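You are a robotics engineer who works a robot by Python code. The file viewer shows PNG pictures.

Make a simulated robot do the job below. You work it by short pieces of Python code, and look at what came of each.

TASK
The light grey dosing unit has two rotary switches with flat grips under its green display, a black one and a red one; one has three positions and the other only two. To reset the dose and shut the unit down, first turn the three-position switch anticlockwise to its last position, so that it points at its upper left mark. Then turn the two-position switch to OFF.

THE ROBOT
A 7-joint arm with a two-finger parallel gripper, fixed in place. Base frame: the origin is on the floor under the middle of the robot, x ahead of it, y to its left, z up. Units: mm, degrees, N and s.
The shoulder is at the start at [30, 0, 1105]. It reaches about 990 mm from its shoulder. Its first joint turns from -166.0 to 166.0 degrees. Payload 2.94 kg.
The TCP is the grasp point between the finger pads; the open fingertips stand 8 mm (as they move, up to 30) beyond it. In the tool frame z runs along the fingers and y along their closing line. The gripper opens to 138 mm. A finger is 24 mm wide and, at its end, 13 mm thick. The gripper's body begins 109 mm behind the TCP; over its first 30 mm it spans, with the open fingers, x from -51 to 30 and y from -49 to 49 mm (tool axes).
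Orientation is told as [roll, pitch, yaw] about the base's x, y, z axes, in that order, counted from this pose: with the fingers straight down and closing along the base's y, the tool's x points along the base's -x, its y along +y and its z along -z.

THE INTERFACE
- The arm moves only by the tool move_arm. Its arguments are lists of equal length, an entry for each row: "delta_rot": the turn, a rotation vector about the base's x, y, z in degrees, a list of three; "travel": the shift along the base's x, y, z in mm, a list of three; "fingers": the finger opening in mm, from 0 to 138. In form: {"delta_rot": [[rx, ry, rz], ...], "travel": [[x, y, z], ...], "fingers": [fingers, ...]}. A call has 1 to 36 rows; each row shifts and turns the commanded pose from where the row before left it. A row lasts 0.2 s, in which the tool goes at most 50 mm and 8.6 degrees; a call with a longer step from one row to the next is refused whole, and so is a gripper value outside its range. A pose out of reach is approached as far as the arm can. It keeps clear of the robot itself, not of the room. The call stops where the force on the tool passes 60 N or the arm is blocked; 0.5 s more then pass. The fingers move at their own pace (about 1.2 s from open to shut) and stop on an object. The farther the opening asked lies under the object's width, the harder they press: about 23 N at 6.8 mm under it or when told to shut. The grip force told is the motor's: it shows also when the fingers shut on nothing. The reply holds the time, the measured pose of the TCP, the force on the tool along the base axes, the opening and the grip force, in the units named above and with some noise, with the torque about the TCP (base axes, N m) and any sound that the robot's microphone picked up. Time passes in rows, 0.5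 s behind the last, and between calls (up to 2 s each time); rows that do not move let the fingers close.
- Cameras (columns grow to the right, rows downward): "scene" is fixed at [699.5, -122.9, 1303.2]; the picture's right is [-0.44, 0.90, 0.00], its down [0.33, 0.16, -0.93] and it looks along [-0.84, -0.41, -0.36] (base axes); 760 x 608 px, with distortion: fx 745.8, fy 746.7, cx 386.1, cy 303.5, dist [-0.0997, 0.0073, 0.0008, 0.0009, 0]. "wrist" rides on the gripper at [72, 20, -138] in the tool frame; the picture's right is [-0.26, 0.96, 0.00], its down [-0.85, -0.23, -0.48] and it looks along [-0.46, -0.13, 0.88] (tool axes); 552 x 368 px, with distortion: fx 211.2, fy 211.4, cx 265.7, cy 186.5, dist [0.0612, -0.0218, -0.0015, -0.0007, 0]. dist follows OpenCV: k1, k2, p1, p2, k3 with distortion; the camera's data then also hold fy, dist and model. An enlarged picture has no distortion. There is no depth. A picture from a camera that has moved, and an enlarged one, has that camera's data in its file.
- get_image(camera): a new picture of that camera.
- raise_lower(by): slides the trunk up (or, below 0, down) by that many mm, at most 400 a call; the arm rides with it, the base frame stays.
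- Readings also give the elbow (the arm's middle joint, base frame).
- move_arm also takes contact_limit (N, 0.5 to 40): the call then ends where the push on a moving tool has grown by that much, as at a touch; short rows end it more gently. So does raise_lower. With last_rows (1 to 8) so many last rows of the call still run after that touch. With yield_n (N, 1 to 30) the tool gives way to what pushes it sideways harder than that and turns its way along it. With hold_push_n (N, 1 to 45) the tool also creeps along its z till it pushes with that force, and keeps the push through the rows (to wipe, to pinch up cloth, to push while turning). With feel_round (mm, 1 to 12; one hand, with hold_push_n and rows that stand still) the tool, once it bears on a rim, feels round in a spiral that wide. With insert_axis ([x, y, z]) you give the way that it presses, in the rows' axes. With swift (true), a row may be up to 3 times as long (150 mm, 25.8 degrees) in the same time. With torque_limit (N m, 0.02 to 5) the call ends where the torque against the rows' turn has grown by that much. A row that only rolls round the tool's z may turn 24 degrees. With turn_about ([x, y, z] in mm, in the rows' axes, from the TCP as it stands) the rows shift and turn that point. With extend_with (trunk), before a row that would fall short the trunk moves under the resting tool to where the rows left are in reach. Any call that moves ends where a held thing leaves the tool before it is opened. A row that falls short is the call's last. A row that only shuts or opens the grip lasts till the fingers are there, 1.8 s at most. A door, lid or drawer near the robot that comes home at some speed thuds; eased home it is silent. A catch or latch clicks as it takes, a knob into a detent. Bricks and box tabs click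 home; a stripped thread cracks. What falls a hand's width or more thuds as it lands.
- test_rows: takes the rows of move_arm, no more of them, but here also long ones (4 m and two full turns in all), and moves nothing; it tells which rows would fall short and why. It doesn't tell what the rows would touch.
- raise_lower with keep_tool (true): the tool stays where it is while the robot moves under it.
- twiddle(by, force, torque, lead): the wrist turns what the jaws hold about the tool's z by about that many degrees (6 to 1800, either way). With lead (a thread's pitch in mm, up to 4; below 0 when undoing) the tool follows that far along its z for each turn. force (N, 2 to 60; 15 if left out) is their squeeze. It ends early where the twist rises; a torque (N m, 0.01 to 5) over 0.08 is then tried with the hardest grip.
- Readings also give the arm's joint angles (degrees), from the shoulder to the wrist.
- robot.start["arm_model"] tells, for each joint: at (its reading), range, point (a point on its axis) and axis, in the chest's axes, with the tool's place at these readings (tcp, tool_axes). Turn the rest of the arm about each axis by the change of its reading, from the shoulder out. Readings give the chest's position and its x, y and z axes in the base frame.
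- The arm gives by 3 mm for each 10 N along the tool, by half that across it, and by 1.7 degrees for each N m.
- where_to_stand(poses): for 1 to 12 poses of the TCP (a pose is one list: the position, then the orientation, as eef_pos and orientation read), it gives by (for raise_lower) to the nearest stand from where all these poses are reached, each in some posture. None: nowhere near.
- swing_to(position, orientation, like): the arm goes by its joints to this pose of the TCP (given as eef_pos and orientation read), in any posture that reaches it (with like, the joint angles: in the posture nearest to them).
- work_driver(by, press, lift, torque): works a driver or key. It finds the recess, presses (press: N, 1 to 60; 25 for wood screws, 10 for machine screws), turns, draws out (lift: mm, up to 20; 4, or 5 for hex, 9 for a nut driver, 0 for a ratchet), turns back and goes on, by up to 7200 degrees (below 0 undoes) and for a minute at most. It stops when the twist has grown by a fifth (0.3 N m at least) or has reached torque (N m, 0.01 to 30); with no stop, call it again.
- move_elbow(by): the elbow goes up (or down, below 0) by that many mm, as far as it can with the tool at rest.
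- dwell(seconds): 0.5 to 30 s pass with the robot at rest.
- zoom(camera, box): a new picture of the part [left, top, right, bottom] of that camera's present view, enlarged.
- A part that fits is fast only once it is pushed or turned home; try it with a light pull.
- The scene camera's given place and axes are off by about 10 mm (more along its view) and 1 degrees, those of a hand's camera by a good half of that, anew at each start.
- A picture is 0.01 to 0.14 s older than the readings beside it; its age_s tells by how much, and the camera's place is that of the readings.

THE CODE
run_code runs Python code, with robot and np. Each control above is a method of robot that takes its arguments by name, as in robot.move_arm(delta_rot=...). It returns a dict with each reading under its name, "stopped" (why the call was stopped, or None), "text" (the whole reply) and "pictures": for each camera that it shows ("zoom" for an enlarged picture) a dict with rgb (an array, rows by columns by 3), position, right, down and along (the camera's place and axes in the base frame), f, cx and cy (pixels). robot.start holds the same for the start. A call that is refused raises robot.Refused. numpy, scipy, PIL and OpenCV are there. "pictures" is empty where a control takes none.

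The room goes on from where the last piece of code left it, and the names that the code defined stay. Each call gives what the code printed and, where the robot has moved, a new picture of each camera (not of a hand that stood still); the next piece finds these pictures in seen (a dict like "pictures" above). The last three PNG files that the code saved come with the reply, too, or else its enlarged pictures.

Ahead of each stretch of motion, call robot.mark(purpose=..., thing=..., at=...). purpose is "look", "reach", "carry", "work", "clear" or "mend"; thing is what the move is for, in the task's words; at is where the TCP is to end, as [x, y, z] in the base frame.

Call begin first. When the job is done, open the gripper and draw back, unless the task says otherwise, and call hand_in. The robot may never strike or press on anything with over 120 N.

Request:
begin()

```text
The code runs in /workdir/runs/start0.
time_s: 0.0
eef_pos: [-142.6, -433.9, 1193.5]
orientation: [0.0, 0.0, 0.1]
force: [-0.4, 0.1, -0.5]
wrist_torque: [0.0, -0.03, 0.02]
opening: 138.1
gripper_force: 0.0
joint angles: [106.3, 13.1, -6.9, 79.6, 1.5, 87.3, -113.1]
elbow: [-6.9, -106.3, 1447.4]
trunk travel left (down, up): [-325.0, 129.0]
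chest position: [-0.1, 1.5, 1105.8]
chest axes: [[1.0, 0.0004, 0.0], [-0.0004, 1.0, 0.0], [0.0, 0.0, 1.0]]
at 0 s; pictures: scene, wrist
```

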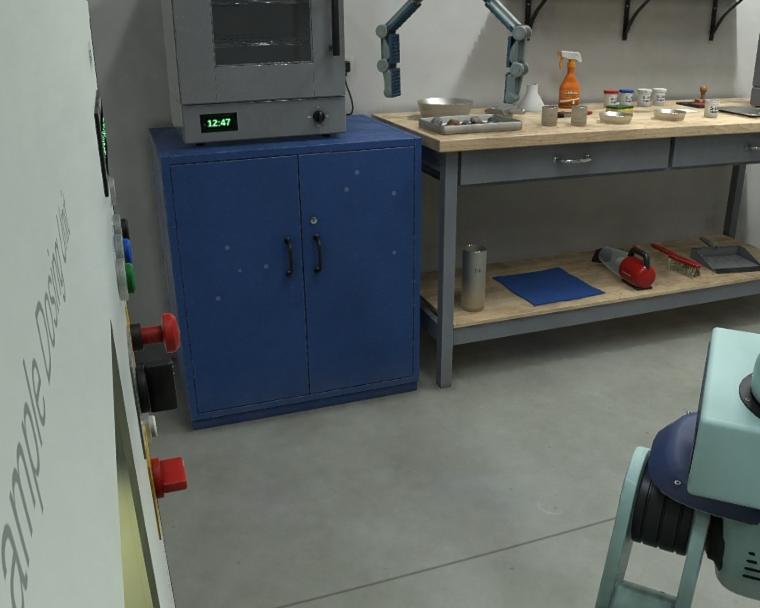

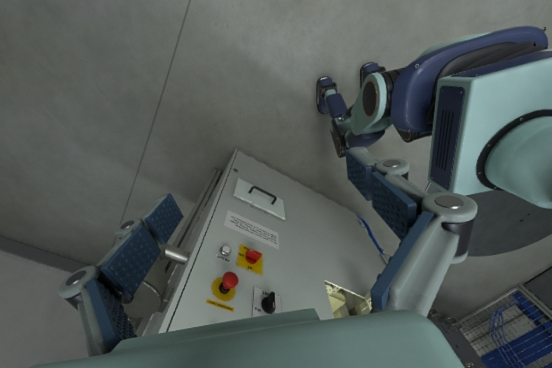

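```python
print({k:v for k,v in robot.start.items() if k not in('pictures',)})
for c,p in robot.start['pictures'].items():
    print(c,{k:v for k,v in p.items() if k!='rgb'})
z1=robot.zoom(camera='wrist',box=[180,200,330,330])
z2=robot.zoom(camera='scene',box=[60,260,260,560])
z3=robot.zoom(camera='scene',box=[40,60,240,320])
```

```text
{'stopped': None, 'text': 'time_s: 0.0\neef_pos: [-142.6, -433.9, 1193.5]\norientation: [0.0, 0.0, 0.1]\nforce: [-0.4, 0.1, -0.5]\nwrist_torque: [0.0, -0.03, 0.02]\nopening: 138.1\ngripper_force: 0.0\njoint angles: [106.3, 13.1, -6.9, 79.6, 1.5, 87.3, -113.1]\nelbow: [-6.9, -106.3, 1447.4]\ntrunk travel left (down, up): [-325.0, 129.0]\nchest position: [-0.1, 1.5, 1105.8]\nchest axes: [[1.0, 0.0004, 0.0], [-0.0004, 1.0, 0.0], [0.0, 0.0, 1.0]]', 'time_s': 0.0, 'eef_pos': [-142.6, -433.9, 1193.5], 'orientation': [0.0, 0.0, 0.1], 'force': [-0.4, 0.1, -0.5], 'wrist_torque': [0.0, -0.03, 0.02], 'opening': 138.1, 'gripper_force': 0.0, 'joint angles': [106.3, 13.1, -6.9, 79.6, 1.5, 87.3, -113.1], 'elbow': [-6.9, -106.3, 1447.4], 'trunk travel left (down, up)': [-325.0, 129.0], 'chest position': [-0.1, 1.5, 1105.8], 'chest axes': [[1.0, 0.0004, 0.0], [-0.0004, 1.0, 0.0], [0.0, 0.0, 1.0]], 'arm_model': {'at': [106.26, 13.12, -6.88, 79.65, 1.55, 87.31, -113.07], 'range': [[-164.0, 164.0], [-84.0, 118.0], [-147.0, 147.0], [2.0, 147.0], [-164.0, 164.0], [-115.0, 115.0], [-172.0, 172.0]], 'point': [[30.0, 0.0, -140.0], [30.0, 0.0, 0.0], [23.1, -23.5, 105.2], [-6.1, -109.1, 342.9], [-49.6, -213.9, 371.8], [-142.6, -432.6, 360.7], [-142.6, -432.7, 290.7]], 'axis': [[0.0, 0.0, -1.0], [0.96, -0.2799, 0.0], [-0.0635, -0.2179, 0.9739], [0.9204, -0.3899, -0.0272], [-0.3908, -0.9193, -0.0467], [0.9203, -0.3912, -0.0002], [-0.0002, -0.0001, -1.0]], 'slides':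 [False, False, False, False, False, False, False], 'tcp': [-142.7, -432.7, 88.7], 'tool_axes': [[-1.0, -0.0007, 0.0002], [-0.0007, 1.0, -0.0001], [-0.0002, -0.0001, -1.0]]}}
scene {'position': array([ 699.5, -122.9, 1303.2]), 'right': array([-0.4371,  0.8994,  0.    ]), 'down': array([ 0.3265,  0.1587, -0.9318]), 'along': array([-0.8381, -0.4073, -0.363 ]), 'f': 745.8, 'cx': 386.1, 'cy': 303.5, 'fy': 746.7, 'dist': array([-0.0997,  0.0073,  0.0008,  0.0009,  0.    ]), 'model': 'radial', 'age_s': 0.029}
wrist {'position': array([-215.2, -414.7, 1330.8]), 'right': array([0.2613, 0.9653, 0.0027]), 'down': array([ 0.8483, -0.231 ,  0.4765]), 'along': array([ 0.4606, -0.1223, -0.8792]), 'f': 211.2, 'cx': 265.7, 'cy': 186.5, 'fy': 211.4, 'dist': array([ 0.0612, -0.0218, -0.0015, -0.0007,  0.    ]), 'model': 'radial', 'age_s': 0.019}
at 0 s; pictures: 002_zoom.png, 003_zoom.png, 004_zoom.png
```

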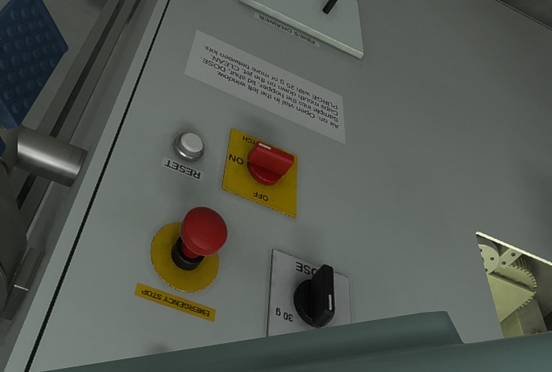

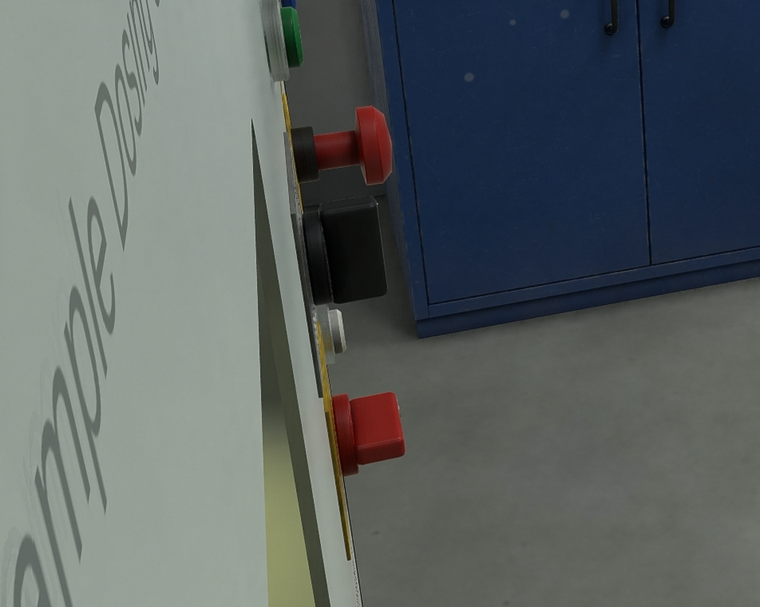

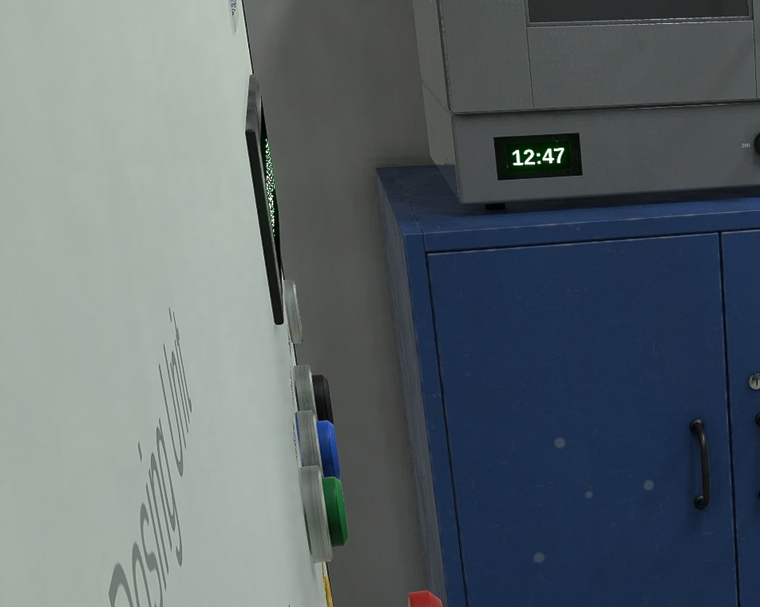

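```python
import cv2
from PIL import Image
from scipy.spatial.transform import Rotation as Rot
def ray(p,u,v):
    fx=p['f'];fy=p.get('fy',fx)
    if p.get('dist') is not None:
        K=np.array([[fx,0,p['cx']],[0,fy,p['cy']],[0,0,1]])
        x,y=cv2.undistortPoints(np.array([[[u,v]]],float),K,np.array(p['dist'],float))[0,0]
    else:
        x=(u-p['cx'])/fx;y=(v-p['cy'])/fy
    d=np.array(p['along'])+x*np.array(p['right'])+y*np.array(p['down'])
    return np.array(p['position'],float),d/np.linalg.norm(d)
def tri(*rs):
    A=np.zeros((3,3));b=np.zeros(3)
    for o,d in rs:
        M=np.eye(3)-np.outer(d,d);A+=M;b+=M@o
    X=np.linalg.solve(A,b)
    return X,[float(np.linalg.norm(np.cross(X-o,d))) for o,d in rs]
def proj(p,X):
    v=np.array(X,float)-p['position']
    c=np.array([v@p['right'],v@p['down'],v@p['along']])
    fx=p['f'];fy=p.get('fy',fx)
    K=np.array([[fx,0,p['cx']],[0,fy,p['cy']],[0,0,1]])
    d=np.array(p['dist'],float) if p.get('dist') is not None else np.zeros(5)
    return cv2.projectPoints(c.reshape(1,3),np.zeros(3),np.zeros(3),K,d)[0][0,0]
Z1=z1['pictures']['zoom'];Z2=z2['pictures']['zoom'];Z3=z3['pictures']['zoom']
for Z in(Z1,Z2): print({k:v for k,v in Z.items() if k!='rgb'},Z['rgb'].shape)
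print('estop',tri(ray(Z1,204,230),ray(Z2,388,145)))
print('black top',tri(ray(Z1,329,290),ray(Z2,383,247)))
print('red top',tri(ray(Z1,274,155),ray(Z2,402,425)))
print('reset',tri(ray(Z1,190,145),ray(Z2,342,331)))
z4=robot.zoom(camera='wrist',box=[225,235,300,320])
z5=robot.zoom(camera='scene',box=[110,340,210,440])
z6=robot.zoom(camera='scene',box=[120,430,220,550])
```

```text
{'position': array([-215.2, -414.7, 1330.8]), 'right': array([0.2613, 0.9653, 0.0027]), 'down': array([ 0.8483, -0.231 ,  0.4765]), 'along': array([ 0.4606, -0.1223, -0.8792]), 'f': 618.3, 'cx': 306.5, 'cy': -39.3, 'age_s': 0.019} (372, 552, 3)
{'position': array([ 699.5, -122.9, 1303.2]), 'right': array([-0.4371,  0.8994,  0.    ]), 'down': array([ 0.3265,  0.1587, -0.9318]), 'along': array([-0.8381, -0.4073, -0.363 ]), 'f': 1464.3, 'cx': 801.0, 'cy': 87.2, 'age_s': 0.029} (607, 760, 3)
estop (array([ 175.09171782, -607.46538696, 1001.83916257]), [4.9655802960727335, 4.965580296072893])
black top (array([ 269.42372376, -528.49554647, 1006.07356883]), [4.927280888484691, 4.927280888484638])
red top (array([ 228.70406129, -569.81697836,  879.52545632]), [3.264379414345249, 3.2643794143455604])
reset (array([ 186.28468169, -643.38082429,  889.85170856]), [5.410804937322385, 5.410804937322249])
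at 0 s; pictures: 005_zoom.png, 006_zoom.png, 007_zoom.png
```

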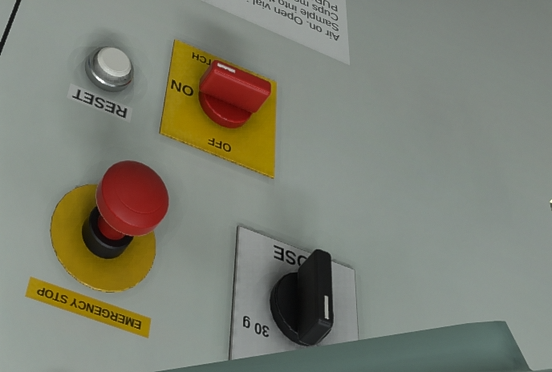

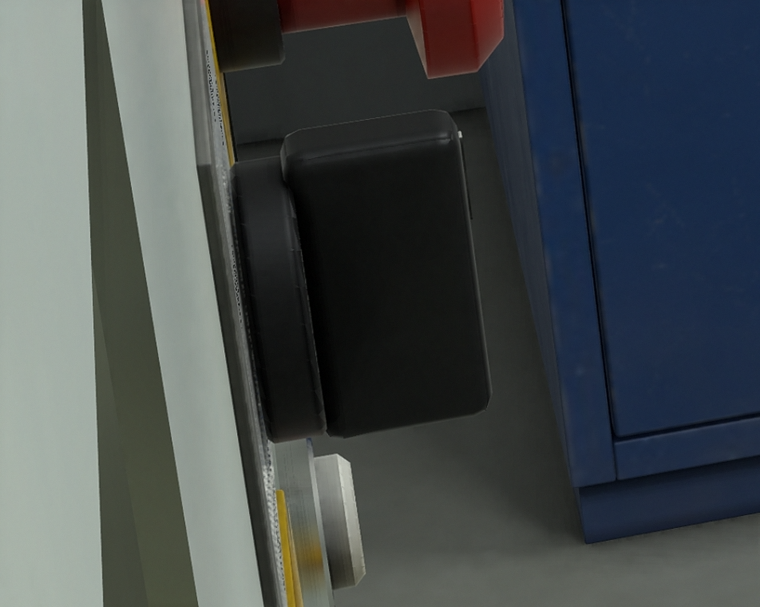

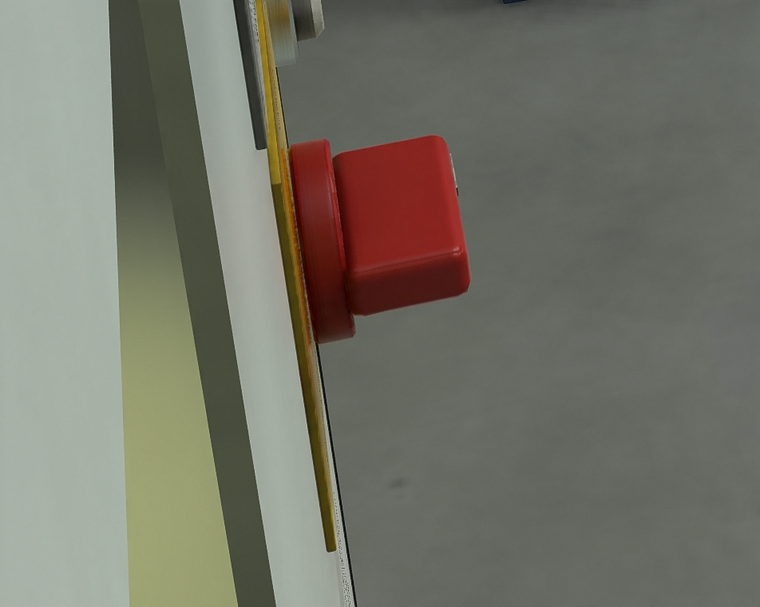

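```python
Z4=z4['pictures']['zoom'];Z5=z5['pictures']['zoom'];Z6=z6['pictures']['zoom']
def hdir(p,a,b):
    n=np.cross(ray(p,*a)[1],ray(p,*b)[1]); d=np.cross(n,[0,0,1.]); d/=np.linalg.norm(d)
    if d[0]<0:d=-d
    return d,np.degrees(np.arctan2(d[1],d[0]))
print(hdir(Z1,(197,30),(343,97)),hdir(Z1,(184,73),(346,145)))
print(hdir(Z4,(174,39),(277,81)),hdir(Z4,(160,133),(274,178)),hdir(Z4,(238,225),(355,270)),hdir(Z4,(26,295),(148,337)))
# plate corners: yellow plate's corner nearest to the scene camera (viewer's left = +x side)
print('yellow bottom left',tri(ray(Z4,277,81),ray(Z6,331,551)))
print('yellow top left',tri(ray(Z4,274,178),ray(Z6,277,184)))
print('silver bottom left',tri(ray(Z4,355,270),ray(Z6,262,149)))
print('black mark',tri(ray(Z4,326,318),ray(Z5,460,134)))
print('black mark2',tri(ray(Z4,326,296),ray(Z5,471,218)))
print('red mark',tri(ray(Z4,235,71),ray(Z6,457,191)))
print('red mark2',tri(ray(Z4,218,66),ray(Z6,451,154)))
```

```text
(array([ 0.71309386,  0.70106858, -0.        ]), np.float64(44.512798942167116)) (array([ 0.71793237,  0.69611286, -0.        ]), np.float64(44.11596405290026))
(array([ 0.7016532 ,  0.71251863, -0.        ]), np.float64(45.440208897381225)) (array([ 0.71338072,  0.70077667, -0.        ]), np.float64(44.48934977717224)) (array([ 0.71967189,  0.69431431, -0.        ]), np.float64(43.972601955329154)) (array([ 0.72171109,  0.69219441, -0.        ]), np.float64(43.804067525233904))
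yellow bottom left (array([ 279.87936016, -561.32344933,  836.08078231]), [5.824046424989016, 5.824046424989184])
yellow top left (array([ 280.12033736, -562.32512805,  918.74712135]), [5.8045270506130136, 5.804527050612807])
silver bottom left (array([ 321.36878906, -521.16543718,  962.55138581]), [5.517715222106113, 5.5177152221061165])
black mark (array([ 268.0397751 , -528.83232614, 1025.10011175]), [6.402213929069722, 6.402213929069884])
black mark2 (array([ 268.36119397, -528.39166302, 1012.33673065]), [6.1923481803313605, 6.192348180331387])
red mark (array([ 222.08771218, -573.55780328,  878.86698371]), [6.270438491201414, 6.270438491201464])
red mark2 (array([ 213.61285312, -582.32527302,  880.1827764 ]), [6.127820939332245, 6.127820939332171])
at 0 s; pictures: none, as the robot has not moved
```

```python
ang=np.radians(44.4)
U=np.array([np.cos(ang),np.sin(ang),0]);N=np.array([-np.sin(ang),np.cos(ang),0]);UP=np.array([0,0,1.])
def rect(p,C,w,h,s=3,U=None,N=None):
    U=globals()['U'] if U is None else U
    xs=(np.arange(int(w*s))-w*s/2)/s; ys=(np.arange(int(h*s))-h*s/2)/s
    X,Y=np.meshgrid(xs,ys)
    P=np.array(C)[None,None]-X[...,None]*U-Y[...,None]*UP
    v=P-p['position']
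    c=np.stack([v@p['right'],v@p['down'],v@p['along']],-1)
    fx=p['f'];fy=p.get('fy',fx)
    K=np.array([[fx,0,p['cx']],[0,fy,p['cy']],[0,0,1]])
    d=np.array(p['dist'],float) if p.get('dist') is not None else np.zeros(5)
    uv=cv2.projectPoints(c.reshape(-1,3),np.zeros(3),np.zeros(3),K,d)[0].reshape(X.shape+(2,)).astype(np.float32)
    return cv2.remap(p['rgb'],uv[...,0],uv[...,1],cv2.INTER_CUBIC)
C0=np.array([255,-586.5,920.])
Image.fromarray(rect(Z1,C0,340,400,2)).save('r1.png')
def Rtool(rpy):
    return Rot.from_euler('xyz',rpy,degrees=True).as_matrix()@np.diag([-1,1,-1.])
def rpy_of(R):
    return Rot.from_matrix(R@np.diag([-1,1,-1.])).as_euler('xyz',degrees=True)
def Rface(roll):
    # tool z into the panel; roll 0: tool x (camera side) up; roll>0 anticlockwise as the viewer sees it
    z=-N;x=UP.copy();y=np.cross(z,x)
    R=np.stack([x,y,z],1)
    return Rot.from_rotvec(np.radians(roll)*N).as_matrix()@R
print(Rtool([0,0,0.1]))
for r in(0,45,60,90,-90,180):print(r,rpy_of(Rface(r)).round(1))
Kb=np.array([269,-528,1003.]);Kr=np.array([228.7,-568,879.])
for r in (0,60,-90,90,180,-120):
    print(r,robot.where_to_stand(poses=[list(Kb-10*N)+list(rpy_of(Rface(r))),list(Kr-10*N)+list(rpy_of(Rface(r)))])['text'])
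```

```text
[[-0.99999848 -0.00174533  0.        ]
 [-0.00174533  0.99999848  0.        ]
 [ 0.          0.         -1.        ]]
solution.py:74: UserWarning: Gimbal lock detected. Setting third angle to zero since it is not possible to uniquely determine all angles.
0 [-134.4   90.     0. ]
45 [  90.    45.  -135.6]
60 [  90.    30.  -135.6]
90 [  90.     0.  -135.6]
-90 [-90.    0.   44.4]
180 [-45.6 -90.    0. ]
0 by: 0.0
60 by: 0.0
-90 by: 0.0
90 by: 0.0
180 by: 0.0
-120 by: 0.0
at 0 s; pictures: scene, wrist, r1.png
```

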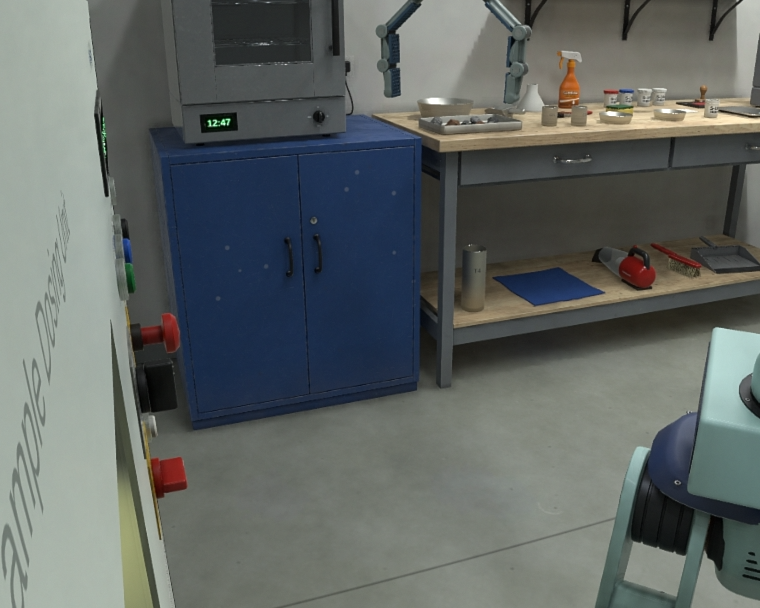

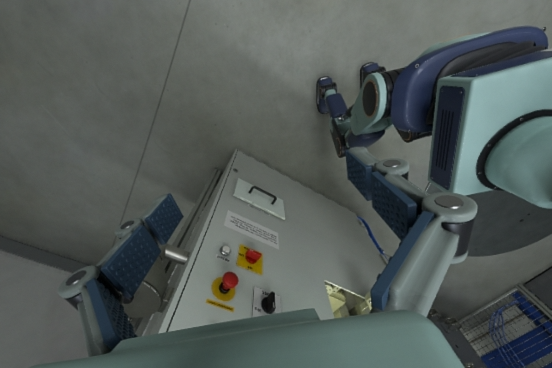

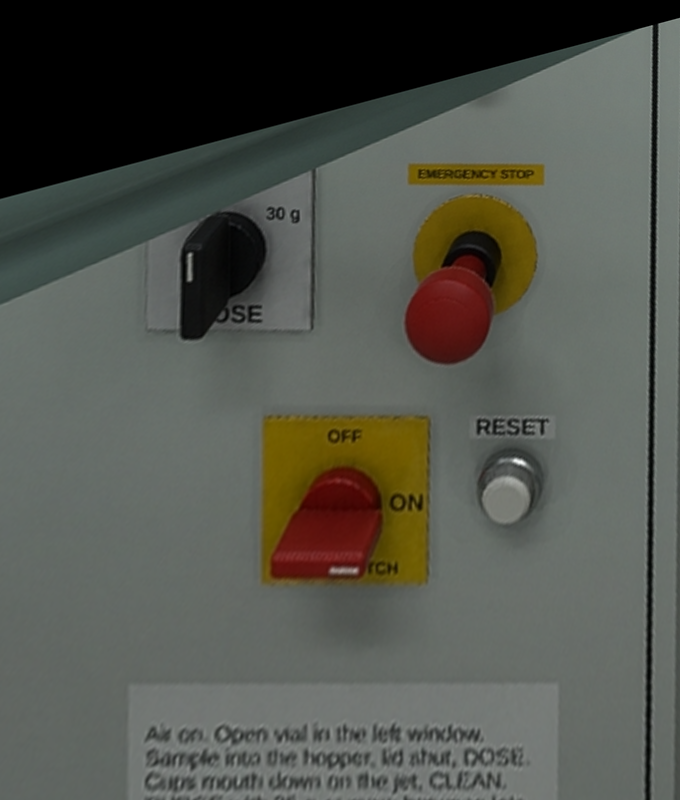

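```python
from scipy.spatial.transform import Slerp
import warnings;warnings.filterwarnings('ignore')
def path_rows(p0,R0,way,f0,step=40,dstep=7.5,ease=True):
    # way: list of (p,R,f)
    rows={'delta_rot':[],'travel':[],'fingers':[]}
    for p1,R1,f1 in way:
        rv=Rot.from_matrix(R1@R0.T).as_rotvec(degrees=True);d=np.array(p1)-p0
        n=int(max(1,np.ceil(np.linalg.norm(d)/step),np.ceil(np.linalg.norm(rv)/dstep)))
        for i in range(n):
            rows['delta_rot'].append((rv/n).tolist());rows['travel'].append((d/n).tolist());rows['fingers'].append(float(f0+(f1-f0)*(i+1)/n))
        p0,R0,f0=np.array(p1,float),R1,f1
    return rows
P0=np.array(robot.start['eef_pos']);R0=Rtool(robot.start['orientation'])
for r0,r1 in((0,-90),(0,90),(180,270),(180,90)):
    way=[(Kb+80*N,Rface(r0),50),(Kb-12*N,Rface(r0),50),(Kb-12*N,Rface(r0+50),50),(Kb+30*N,Rface(r0+50),50),(Kr+30*N,Rface(r1),50),(Kr-12*N,Rface(r1),50),(Kr-12*N,Rface(r1+90),50),(Kr+80*N,Rface(r1+90),50)]
    rows=path_rows(P0,R0,way,138,step=200,dstep=45)
    print(r0,r1,len(rows['travel']),np.linalg.norm(Rot.from_matrix(Rface(r0)@R0.T).as_rotvec(degrees=True)))
    print(robot.test_rows(**rows)['text'])
```

```text
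0 -90 16 148.12559254824558
would fall short: row 2, 3, 4, 5, 6, 7, 8, 9, 10, 11, 12, 13, 14, 15, 16 (row 2: the arm would meet the robot's body; short by 40.0 mm and 14.0 degrees; another posture of the arm reaches the last pose; with extend_with the robot looks for a place from which the rows are in reach)
0 90 14 148.12559254824558
would fall short: row 2, 3, 4, 5, 6, 7, 8, 9, 10, 11 (row 2: the arm would meet the robot's body; short by 40.0 mm and 14.0 degrees; another posture of the arm reaches the last pose; with extend_with the robot looks for a place from which the rows are in reach)
180 270 12 98.67284760299307
would fall short: row 6, 7, 8, 9, 10, 11, 12 (row 6: joint 5, 7 at its end (1 is at the shoulder); short by 2.0 mm and 17.0 degrees; another posture of the arm reaches the last pose; with extend_with the robot looks for a place from which the rows are in reach)
180 90 16 98.67284760299307
would fall short: row 6, 7, 8 (row 6: joint 5, 7 at its end (1 is at the shoulder); short by 2.0 mm and 17.0 degrees; another posture of the arm reaches the last pose; with extend_with the robot looks for a place from which the rows are in reach)
at 0 s; pictures: scene, wrist
```

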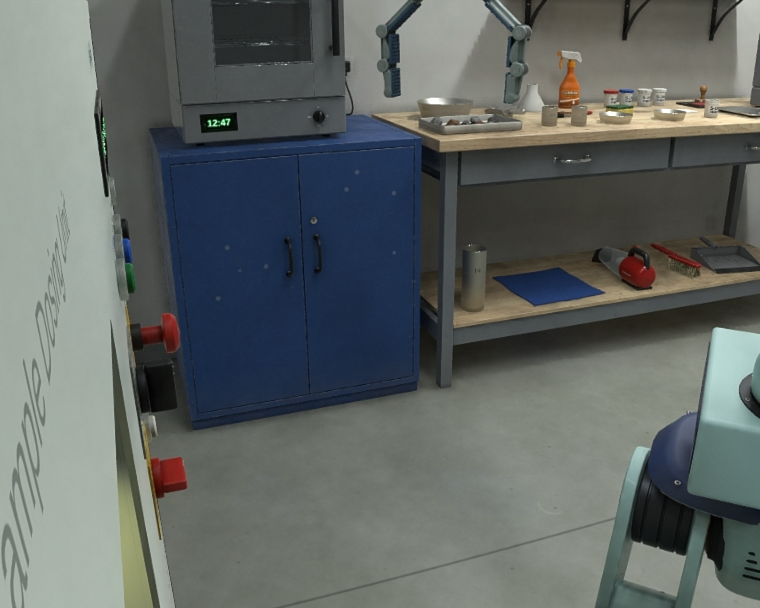

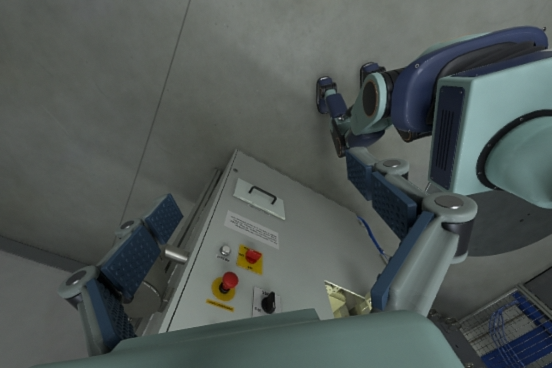

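```python
from scipy.optimize import least_squares
AM=robot.start['arm_model'];q0=np.array(AM['at']);PT=np.array(AM['point']);AX=np.array(AM['axis']);AX/=np.linalg.norm(AX,axis=1)[:,None];RG=np.array(AM['range'])
CH=np.array(robot.start['chest position'])
TA=np.array(AM['tool_axes']).T
def fk(q,ch=None,allp=False):
    ch=CH if ch is None else ch
    R=np.eye(3);t=np.zeros(3);pts=[]
    for i in range(7):
        pts.append(R@PT[i]+t+ch)
        Ri=Rot.from_rotvec(np.radians(q[i]-q0[i])*AX[i]).as_matrix()
        t=R@(PT[i]-Ri@PT[i])+t;R=R@Ri
    p=R@np.array(AM['tcp'])+t+ch
    return (p,R@TA,pts) if allp else (p,R@TA)
def ik(p,R,qs,w=0.02,ch=None,qref=None):
    qref=qs if qref is None else qref
    def f(q):
        pp,RR=fk(q,ch)
        return np.r_[pp-p,5*Rot.from_matrix(RR@R.T).as_rotvec(degrees=True),w*(q-qref)]
    s=least_squares(f,np.clip(qs,RG[:,0]+.1,RG[:,1]-.1),bounds=(RG[:,0],RG[:,1]))
    return s.x,np.linalg.norm(s.fun[:6])
np.set_printoptions(precision=1,suppress=True,linewidth=160)
rng=np.random.default_rng(0)
for r in (0,180):
    print('roll',r)
    out=[]
    for k in range(25):
        qs=q0+rng.normal(0,50,7) if k else q0
        q,e=ik(Kb-12*N,Rface(r),qs,qref=q0)
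        if e<1 and not any(np.abs(q-o).max()<8 for o in out):
            out.append(q);print(q,round(e,2),fk(q,allp=True)[2][3])
```

```text
roll 0
[  73.9   43.3   -7.1  129.8  -33.4  -86.7 -172. ] 0.03 [ 100.9 -260.6 1344.6]
[115.   51.8  37.3 129.8 138.2  66.9 -17.8] 0.02 [ -78.1 -279.  1306.9]
[  15.3  100.6  -76.8  129.8 -164.   101.2   86.8] 0.08 [ 361.  -123.6 1031.8]
roll 180
[  74.    43.2   -7.1  129.8  146.5   86.7 -172. ] 0.03 [ 100.8 -260.5 1344.8]
[145.4  99.1  76.1 129.8 -23.4 -32.  -81.2] 0.02 [-242.9 -226.9 1040.8]
[ -39.4  -84.  -111.7  129.8  -35.8  -40.2  -57.2] 0.05 [-227.6 -251.2 1130.8]
[  15.3  100.7  -76.8  129.8 -164.   101.1  -93.1] 0.04 [ 361.  -123.6 1031.6]
[-129.9  -49.6  147.   129.8  155.2   95.9 -155.5] 0.05 [ 203.8 -235.1 1317. ]
at 0 s; pictures: none, as the robot has not moved
```

```python
DP=-597.0
def clear(q):
    p,R,pts=fk(q,allp=True)
    cand=[p+R@np.array(v) for v in([0,80,10],[0,-80,10],[72,20,-138])]
    return min(N@c-DP for c in cand)
def jrows(qa,qb,n,f0,f1,pa,Ra,pb,Rb):
    way=[]
    for i in range(1,n+1):
        s=i/n
        p,R=fk(qa+(qb-qa)*s)
        if i==n:p,R=pb,Rb
        way.append((p,R,f0+(f1-f0)*s))
    return way
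pre=Kb+70*N
res={}
for name,r,qs in(('A',180,[90,45,10,135,-30,-80,-10]),('A2',180,[110,55,35,135,-40,-65,-20]),('B',0,[115,52,37,130,138,67,-18]),('B2',0,[95,45,15,130,140,80,0])):
    q,e=ik(pre,Rface(r),np.array(qs,float));res[name]=q
    print(name,q,round(e,2))
    for s in np.linspace(0,1,9):
        qq=q0+(q-q0)*s;p,R,pts=fk(qq,allp=True)
        print('  ',p,R[:,2].round(2)*10,'clear',round(clear(qq)),'wrist',pts[5])
    for r1 in(r+90,r-90):
        way=jrows(q0,q,10,138,50,P0,R0,pre,Rface(r))+[(Kb-12*N,Rface(r),50),(Kb-12*N,Rface(r+50),50),(Kb+30*N,Rface(r+50),50),(Kr+30*N,Rface(r1),50),(Kr-12*N,Rface(r1),50),(Kr-12*N,Rface(r1+90),50),(Kr+80*N,Rface(r1+90),50)]
        rows=path_rows(P0,R0,way,138,step=200,dstep=45)
        print(r1,len(rows['travel']),robot.test_rows(**rows)['text'])
```

```text
A [ 96.8  41.5   6.8 140.7 -45.9 -88.2  -4.6] 0.0
   [-142.8 -431.2 1194.5] [ -0.  -0. -10.] clear 332 wrist [-142.7 -431.1 1466.5]
   [-170.4 -494.4 1124.2] [-1.5 -1.4 -9.8] clear 315 wrist [-128.8 -455.4 1390.1]
   [-176.3 -550.8 1064.7] [-2.5 -3.1 -9.2] clear 286 wrist [-109.6 -465.9 1314.3]
   [-152.8 -597.8 1015.2] [-2.4 -5.  -8.3] clear 243 wrist [ -86.7 -462.7 1241.8]
   [ -98.  -628.   975.7] [-1.3 -6.7 -7.3] clear 191 wrist [ -61.7 -446.5 1175. ]
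   [ -17.6 -632.6  949.4] [ 0.7 -7.9 -6.1] clear 141 wrist [ -36.  -418.5 1116.1]
   [  74.8 -606.3  942.1] [ 3.2 -8.3 -4.6] clear 102 wrist [ -11.4 -380.5 1066.9]
   [ 160.5 -551.1  959.6] [ 5.5 -8.  -2.6] clear 76 wrist [  10.9 -334.8 1028.9]
   [ 220. -478. 1003.] [ 7.  -7.1 -0. ] clear 92 wrist [  29.7 -283.7 1003. ]
270 19 every row is in reach
90 23 every row is in reach
A2 [122.1  48.   32.5 140.7 -50.1 -73.8 -17.7] 0.0
   [-142.8 -431.2 1194.5] [ -0.  -0. -10.] clear 332 wrist [-142.7 -431.1 1466.5]
   [-171.1 -485.4 1114.7] [-1.3 -1.  -9.9] clear 321 wrist [-135.2 -457.6 1382.9]
   [-178. -532. 1042.] [-2.1 -2.3 -9.5] clear 297 wrist [-121.9 -468.1 1300.4]
   [-155.8 -570.1  978.3] [-1.9 -3.9 -9. ] clear 258 wrist [-103.2 -463.4 1222.9]
   [-102.1 -594.8  927.7] [-0.8 -5.5 -8.3] clear 209 wrist [ -79.9 -445.1 1153.8]
   [ -21.5 -599.4  897.9] [ 1.2 -6.8 -7.3] clear 158 wrist [ -53.1 -415.5 1095.7]
   [  72.7 -579.7  897.9] [ 3.6 -7.5 -5.6] clear 116 wrist [ -24.6 -376.9 1050.7]
   [ 160.7 -536.8  933.7] [ 5.8 -7.5 -3.2] clear 91 wrist [   3.7 -332.  1019.8]
   [ 220. -478. 1003.] [ 7.  -7.1 -0. ] clear 92 wrist [  29.7 -283.7 1003. ]
270 19 every row is in reach
90 23 every row is in reach
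B [123.2  48.5  33.6 140.7 129.7  73.  -18.3] 0.0
   [-142.8 -431.2 1194.5] [ -0.  -0. -10.] clear 332 wrist [-142.7 -431.1 1466.5]
   [ -45.3 -442.3 1126.1] [ 3.3  0.6 -9.4] clear 265 wrist [-135.5 -457.8 1382.3]
   [  47.1 -442.9 1088.1] [ 6.2  0.9 -7.8] clear 213 wrist [-122.5 -468.3 1299.3]
   [ 124.3 -443.3 1074.9] [ 8.4  0.7 -5.4] clear 173 wrist [-104.  -463.5 1221.4]
   [ 180.2 -449.6 1075.3] [ 9.6 -0.2 -2.8] clear 142 wrist [ -80.7 -445.1 1152.1]
   [ 213.5 -462.3 1076.7] [ 9.8 -1.7 -0.6] clear 100 wrist [ -53.8 -415.2 1094.1]
   [ 227.  -476.8 1068. ] [ 9.3 -3.7  0.7] clear 75 wrist [ -25.1 -376.5 1049.5]
   [ 226.9 -485.  1043.3] [ 8.2 -5.6  0.9] clear 72 wrist [   3.5 -331.8 1019.1]
   [ 220. -478. 1003.] [ 7.  -7.1 -0. ] clear 92 wrist [  29.7 -283.6 1003. ]
90 20 every row is in reach
-90 22 every row is in reach
B2 [ 99.8  41.8   9.8 140.7 133.5  86.7  -6. ] 0.0
   [-142.8 -431.2 1194.5] [ -0.  -0. -10.] clear 332 wrist [-142.7 -431.1 1466.5]
   [ -39.2 -435.7 1133.9] [ 3.3  0.7 -9.4] clear 267 wrist [-129.4 -455.4 1389.7]
   [  57.5 -430.9 1102.8] [ 6.2  1.3 -7.7] clear 217 wrist [-110.9 -465.8 1313.6]
   [ 137.9 -427.3 1094.2] [ 8.3  1.3 -5.4] clear 179 wrist [ -88.5 -462.5 1240.8]
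   [ 196.7 -431.5 1096.4] [ 9.6  0.5 -2.8] clear 141 wrist [ -63.6 -446.2 1173.9]
   [ 232.1 -444.8 1096.6] [ 9.9 -1.  -0.7] clear 94 wrist [ -37.9 -418.2 1115. ]
   [ 245.7 -462.8 1084. ] [ 9.5 -3.   0.7] clear 66 wrist [ -12.9 -380.2 1066.1]
   [ 240.4 -477.2 1052.7] [ 8.5 -5.2  0.9] clear 64 wrist [  10.1 -334.5 1028.5]
   [ 220. -478. 1003.] [ 7.  -7.1 -0. ] clear 92 wrist [  29.8 -283.6 1003. ]
90 20 every row is in reach
-90 22 every row is in reach
at 0 s; pictures: scene, wrist
```

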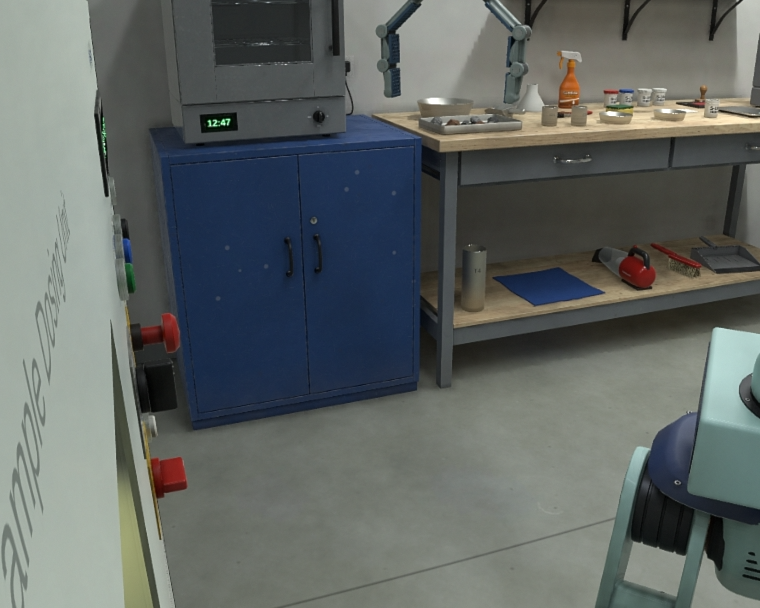

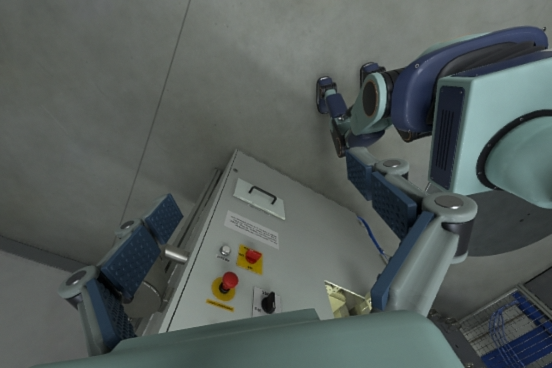

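```python
def smooth_rows(poses,p0,R0,f0,step=45,dstep=8.0,ramp=2):
    # poses: dense list of (p,R,f); resample with even pace and soft ends
    ps=[np.array(p0,float)]+[np.array(p,float) for p,_,_ in poses];Rs=[R0]+[R for _,R,_ in poses];fs=[f0]+[f for _,_,f in poses]
    c=[0]
    for i in range(1,len(ps)):
        c.append(c[-1]+max(1e-6,np.linalg.norm(ps[i]-ps[i-1])/step,np.degrees(Rot.from_matrix(Rs[i]@Rs[i-1].T).magnitude())/dstep))
    c=np.array(c);L=c[-1]
    n=1
    while True:
        w=np.array([min(1,(i+1)/(ramp+1),(n-i)/(ramp+1)) for i in range(n)])
        if w.sum()>=L:break
        n+=1
    s=np.clip(np.cumsum(w)/w.sum()*L,0,L)
    sl=Slerp(c,Rot.from_matrix(np.array(Rs)));ps=np.array(ps)
    rows={'delta_rot':[],'travel':[],'fingers':[]};pp=ps[0];RR=R0
    for si in s:
        p=np.array([np.interp(si,c,ps[:,k]) for k in range(3)]);R=sl(si).as_matrix()
        rows['delta_rot'].append(Rot.from_matrix(R@RR.T).as_rotvec(degrees=True).tolist());rows['travel'].append((p-pp).tolist());rows['fingers'].append(float(np.interp(si,c,fs)))
        pp,RR=p,R
    return rows
qB=res['B'];way=[]
e0=P0-fk(q0)[0]
for s in np.linspace(0,1,61)[1:]:
    p,R=fk(q0+(qB-q0)*s)
    way.append((p+e0*(1-s),R,138+(46-138)*min(1,s/0.7)))
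way[-1]=(pre,Rface(0),46)
rows=smooth_rows(way,P0,R0,138)
print(len(rows['travel']),robot.test_rows(**rows)['text'])
t=robot.test_rows(**rows)['text']
if 'every row' in t:
    robot.mark(purpose='reach',thing='black three-position switch',at=pre.tolist())
    r=robot.move_arm(**rows);print(r['text'])
    CP,CR=pre.copy(),Rface(0)
```

```text
30 every row is in reach
time_s: 6.5
eef_pos: [220.4, -476.8, 1003.2]
orientation: [-44.5, 89.8, 90.1]
force: [0.7, 0.1, 0.5]
wrist_torque: [0.0, -0.05, 0.01]
opening: 46.1
gripper_force: 0.0
joint angles: [108.5, 43.1, 18.8, 141.3, 132.0, 82.2, -10.4]
elbow: [-40.7, -258.1, 1347.0]
joints allow a turn about the tool's z of: [270.0, -200.0]
trunk travel left (down, up): [-325.0, 129.0]
chest position: [-0.2, 1.5, 1106.3]
chest axes: [[1.0, 0.0, 0.0001], [0.0, 1.0, 0.0], [-0.0001, 0.0, 1.0]]
at 6 s; pictures: scene, wrist
```

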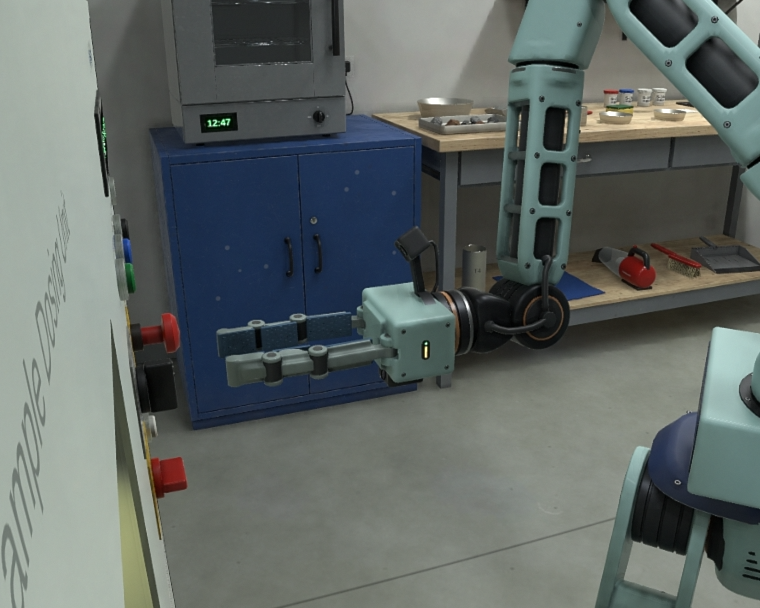

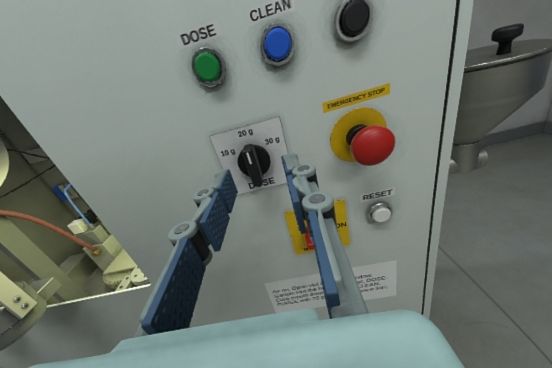

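```python
W1=seen['wrist'];S1=seen['scene']
A1=robot.zoom(camera='wrist',box=[200,108,302,200])['pictures']['zoom']
A2=robot.zoom(camera='wrist',box=[270,170,400,265])['pictures']['zoom']
A3=robot.zoom(camera='scene',box=[120,290,300,434])['pictures']['zoom']
print({k:v for k,v in A1.items() if k!='rgb'})
```

```text
{'position': array([ 108.4, -392.7, 1075.9]), 'right': array([-0.7, -0.7, -0.3]), 'down': array([-0.2,  0.5, -0.8]), 'along': array([ 0.7, -0.5, -0.5]), 'f': 862.7, 'cx': 335.2, 'cy': 317.2, 'age_s': 0.017}
at 6 s; pictures: 033_zoom.png, 034_zoom.png, 035_zoom.png
```

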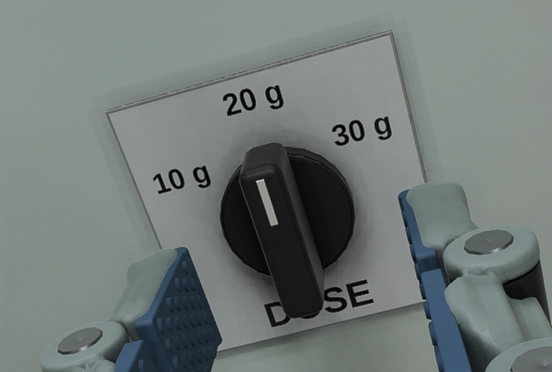

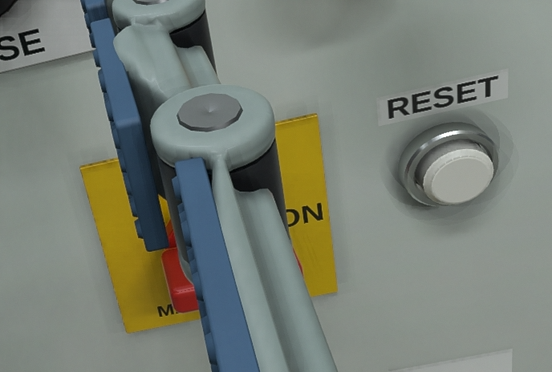

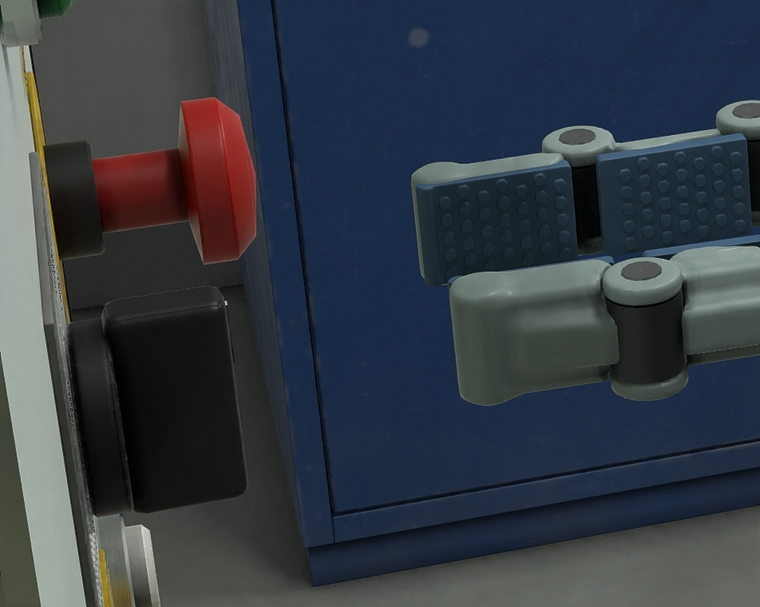

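```python
np.set_printoptions(precision=2,suppress=True,linewidth=160)
T0=(P0,R0);T1=(np.array(r['eef_pos']),Rtool(r['orientation']))
def camfix(p,T,x):
    # x: wrist dpos(3) drot(3) in tool frame, scene dpos drot in base frame
    q=dict(p)
    if T is None: dp=x[6:9];dR=Rot.from_rotvec(x[9:12],degrees=True).as_matrix()
    else: dp=T[1]@x[0:3];dR=Rot.from_rotvec(T[1]@x[3:6],degrees=True).as_matrix()
    q['position']=p['position']+dp
    for k in('right','down','along'):q[k]=dR@p[k]
    return q
# parameters
names=dict(ang=44.4,tilt=0,bu=0,bz=1003,ru=0,rz=879,d=-597,sw=42,yw=42,hb=32,m1=22,m2=9,hr=32,n1=20,n2=8,su=0,sz=890,sh=12,cx=13,cy=35,cz=-20,dx=13,dy=38,dz=-60,yd=0,sv=42,yv=42)
names['bu']=Kb@U;names['ru']=Kr@U;names['su']=np.array([186,-643,890])@U
keys=list(names)
def model(v):
    g=dict(zip(keys,v));a=np.radians(g['ang'])
    u=np.array([np.cos(a),np.sin(a),0]);n=np.array([-np.sin(a),np.cos(a),0])
    O=np.array([280,-562,0.]);ou=O@U;on=O@N
    def P(uu,zz,h):return O+(uu-ou)*u+(g['d']-on+h)*n+zz*UP
    m={}
    for nm,cu,cz,w,wv,h in(('S',g['bu'],g['bz'],g['sw'],g['sv'],0),('Y',g['ru'],g['rz'],g['yw'],g['yv'],g['yd'])):
        m[nm+'tl']=P(cu+w,cz+wv,h);m[nm+'tr']=P(cu-w,cz+wv,h);m[nm+'bl']=P(cu+w,cz-wv,h);m[nm+'br']=P(cu-w,cz-wv,h);m[nm+'c']=P(cu,cz,h)
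    m['m1']=P(g['bu'],g['bz']+g['m1'],g['hb']);m['m2']=P(g['bu'],g['bz']+g['m2'],g['hb'])
    m['n1']=P(g['ru']-g['n1'],g['rz'],g['hr']);m['n2']=P(g['ru']-g['n2'],g['rz'],g['hr'])
    m['reset']=P(g['su'],g['sz'],g['sh'])
    for nm,a_,b_,c_ in(('c','cx','cy','cz'),('d','dx','dy','dz')):
        m[nm+'R']=T1[0]+T1[1]@np.array([g[a_],g[b_],g[c_]]);m[nm+'L']=T1[0]+T1[1]@np.array([g[a_],-g[b_],g[c_]])
    return m,g,u,n
obs=[(A1,T1,'Stl',107,113),(A1,T1,'Str',391,34),(Z4,T0,'Sbr',238,225),(Z4,T0,'Sbl',355,270),(Z6,None,'Sbl',266,149),(Z5,None,'Stl',213,165),
(A2,T1,'Ytl',80,167),(A2,T1,'Ytr',317,115),(A2,T1,'Ybr',338,294),(A2,T1,'Ybl',127,333),(Z4,T0,'Ybr',174,39),(Z4,T0,'Ybl',277,81),(Z4,T0,'Ytl',274,178),(Z4,T0,'Ytr',160,133),(Z6,None,'Ybl',335,551),(Z6,None,'Ytl',281,184),
(A1,T1,'m1',262,180),(Z4,T0,'m1',326,318),(Z5,None,'m1',461,134),(A1,T1,'m2',274,225),(Z4,T0,'m2',326,296),(Z5,None,'m2',471,218),
(Z4,T0,'n1',218,66),(Z6,None,'n1',452,154),(Z4,T0,'n2',235,71),(Z6,None,'n2',458,191),
(A2,T1,'reset',459,176),(Z4,T0,'reset',114,62),(Z5,None,'reset',358,520),
(A1,T1,'cL',80,340),(A1,T1,'cR',488,243),(A3,None,'cR',576,135),(A3,None,'cL',637,271),(A2,T1,'dR',209,113),(W1,T1,'dL',182,230),(S1,None,'dL',318,349),(S1,None,'dR',297,316)]
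def resid(z):
    x=z[:12];m,g,u,n=model(z[12:]);out=[]
    for p,T,nm,a,b in obs:
        sg=max(0.7,p['f']/600) if T is not None else max(0.8,p['f']/1200)
        out+=list((proj(camfix(p,T,x),m[nm])-[a,b])/sg)
    out+=list(x[0:3]/4)+list(x[3:6]/0.5)+list(x[6:9]/8)+list(x[9:12]/0.8)+[g['tilt'],g['yd']/1.0]
    return np.array(out)
z0=np.r_[np.zeros(12),[names[k] for k in keys]]
sol=least_squares(resid,z0,loss='soft_l1')
X=sol.x[:12];m,g,u_,n_=model(sol.x[12:])
print(X);print({k:round(v,1) for k,v in g.items()})
print([(o[2],np.round(sol.fun[2*i:2*i+2],1).tolist()) for i,o in enumerate(obs)])
print(m['Sc'],m['Yc'])
cov=np.linalg.inv(sol.jac.T@sol.jac);print(dict(zip(keys,np.sqrt(np.diag(cov))[12:].round(1).tolist())))
print('black plate centre in tool',T1[1].T@(m['Sc']-T1[0]))
Image.fromarray(rect(camfix(A1,T1,X),m['Sc'],110,110,6,U=u_)).save('r2.png')
Image.fromarray(rect(camfix(A1,T1,X),m['Sc']+g['hb']*n_,110,110,6,U=u_)).save('r3.png')
```

```text
[  0.83   6.79   1.91   0.34   0.06  -0.01   6.09   2.67 -15.87   0.04  -0.89  -0.5 ]
{'ang': np.float64(44.8), 'tilt': np.float64(0.0), 'bu': np.float64(-164.5), 'bz': np.float64(988.2), 'ru': np.float64(-223.8), 'rz': np.float64(859.5), 'd': np.float64(-601.9), 'sw': np.float64(41.6), 'yw': np.float64(42.0), 'hb': np.float64(31.7), 'm1': np.float64(21.2), 'm2': np.float64(8.3), 'hr': np.float64(31.4), 'n1': np.float64(21.0), 'n2': np.float64(8.0), 'su': np.float64(-308.3), 'sz': np.float64(869.6), 'sh': np.float64(8.9), 'cx': np.float64(11.4), 'cy': np.float64(36.6), 'cz': np.float64(-4.4), 'dx': np.float64(11.2), 'dy': np.float64(37.6), 'dz': np.float64(-44.3), 'yd': np.float64(-0.4), 'sv': np.float64(41.8), 'yv': np.float64(42.3)}
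[('Stl', [0.0, 0.2]), ('Str', [0.4, -0.4]), ('Sbr', [0.6, 0.1]), ('Sbl', [-0.6, -0.8]), ('Sbl', [0.2, -0.4]), ('Stl', [-0.6, 0.3]), ('Ytl', [-0.0, 0.4]), ('Ytr', [0.3, -0.2]), ('Ybr', [-0.4, -1.5]), ('Ybl', [-0.2, 0.1]), ('Ybr', [0.5, -0.3]), ('Ybl', [-0.5, 0.3]), ('Ytl', [0.1, -0.1]), ('Ytr', [0.1, -0.1]), ('Ybl', [0.6, 0.2]), ('Ytl', [-0.0, -1.0]), ('m1', [-1.3, 0.4]), ('m1', [0.5, 0.4]), ('m1', [-0.3, 0.1]), ('m2', [0.7, 0.3]), ('m2', [0.1, 0.3]), ('m2', [-0.1, -0.5]), ('n1', [-0.6, -0.8]), ('n1', [0.2, 0.9]), ('n2', [-0.5, 0.6]), ('n2', [0.2, 0.2]), ('reset', [-0.1, 1.0]), ('reset', [0.2, 0.0]), ('reset', [-1.0, -1.3]), ('cL', [-0.0, 0.4]), ('cR', [-0.4, -0.9]), ('cR', [-0.2, 0.6]), ('cL', [0.7, 0.4]), ('dR', [0.3, 0.3]), ('dL', [0.0, -1.4]), ('dL', [-0.5, -0.3]), ('dR', [0.9, 0.3])]
[ 303.49 -544.92  988.19] [ 261.64 -587.06  859.48]
{'ang': 0.5, 'tilt': 1.0, 'bu': 0.5, 'bz': 2.1, 'ru': 0.6, 'rz': 2.5, 'd': 2.6, 'sw': 0.5, 'yw': 0.4, 'hb': 0.6, 'm1': 0.5, 'm2': 0.5, 'hr': 1.1, 'n1': 1.2, 'n2': 1.0, 'su': 1.0, 'sz': 2.7, 'sh': 1.7, 'cx': 2.2, 'cy': 0.4, 'cz': 2.3, 'dx': 2.4, 'dy': 0.5, 'dz': 2.3, 'yd': 0.7, 'sv': 0.5, 'yv': 0.4}
black plate centre in tool [-14.77 -11.3  106.89]
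at 6 s; pictures: r2.png, r3.png
```

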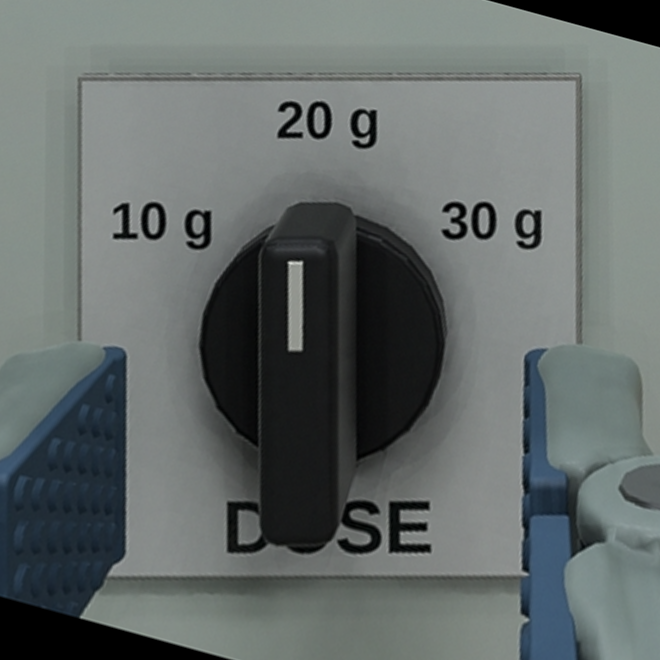

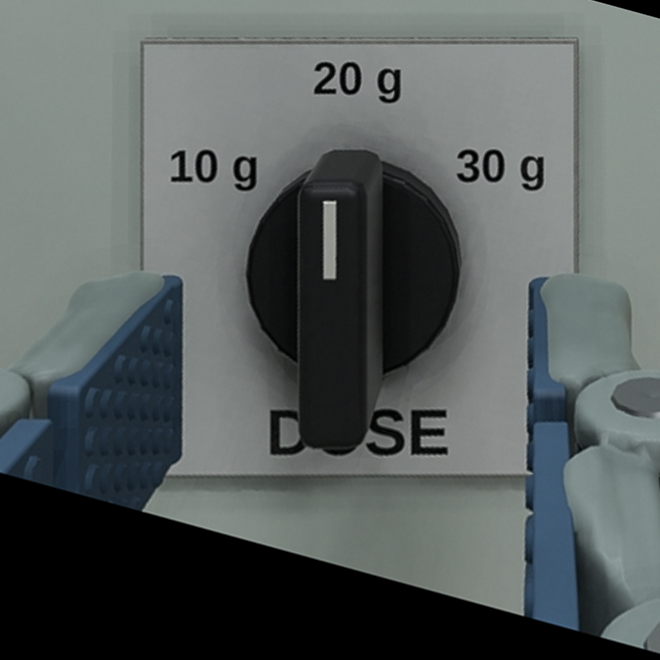

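```python
def tl(Xp,T):return T[1].T@(Xp-T[0])
cA1=camfix(A1,T1,X);cA3=camfix(A3,None,X)
p,e=tri(ray(cA1,399,193),ray(cA3,421,187));print('right pad tip',tl(p,T1),e)
p,e=tri(ray(cA1,187,248),ray(cA3,452,279));print('left pad tip',tl(p,T1),e)
cZ5=camfix(Z5,None,X);cZ6=camfix(Z6,None,X)
def onplane(p,uv,P,nrm):
    o,d=ray(p,*uv);return o+d*((P-o)@nrm)/(d@nrm)
for uv in((283,160),(325,435),(235,170),(270,440),(445,110),(490,405)):
    q=onplane(cZ5,uv,m['Sc'],u_)-m['Sc'];print('black',uv,round(q@n_,1),round(q[2],1))
for uv in((330,140),(354,336),(290,146),(317,343)):
    q=onplane(cZ6,uv,m['Yc'],u_)-m['Yc'];print('red',uv,round(q@n_,1),round(q[2],1))
Image.fromarray(rect(camfix(Z4,T0,X),m['Yc']+g['hr']*n_,130,130,5,U=u_)).save('r4.png')
```

```text
right pad tip [10.25 23.51 31.36] [0.07415065615881514, 0.07415065615870449]
left pad tip [  9.77 -22.87  31.31] [0.14939678537598258, 0.14939678537582501]
black (283, 160) 8.1 21.3
black (325, 435) 8.3 -22.3
black (235, 170) 1.7 20.9
black (270, 440) 1.0 -21.7
black (445, 110) 30.2 25.3
black (490, 405) 31.1 -22.0
red (330, 140) 8.9 22.7
red (354, 336) 8.1 -23.7
red (290, 146) 1.4 23.0
red (317, 343) 0.9 -23.6
at 6 s; pictures: r4.png
```

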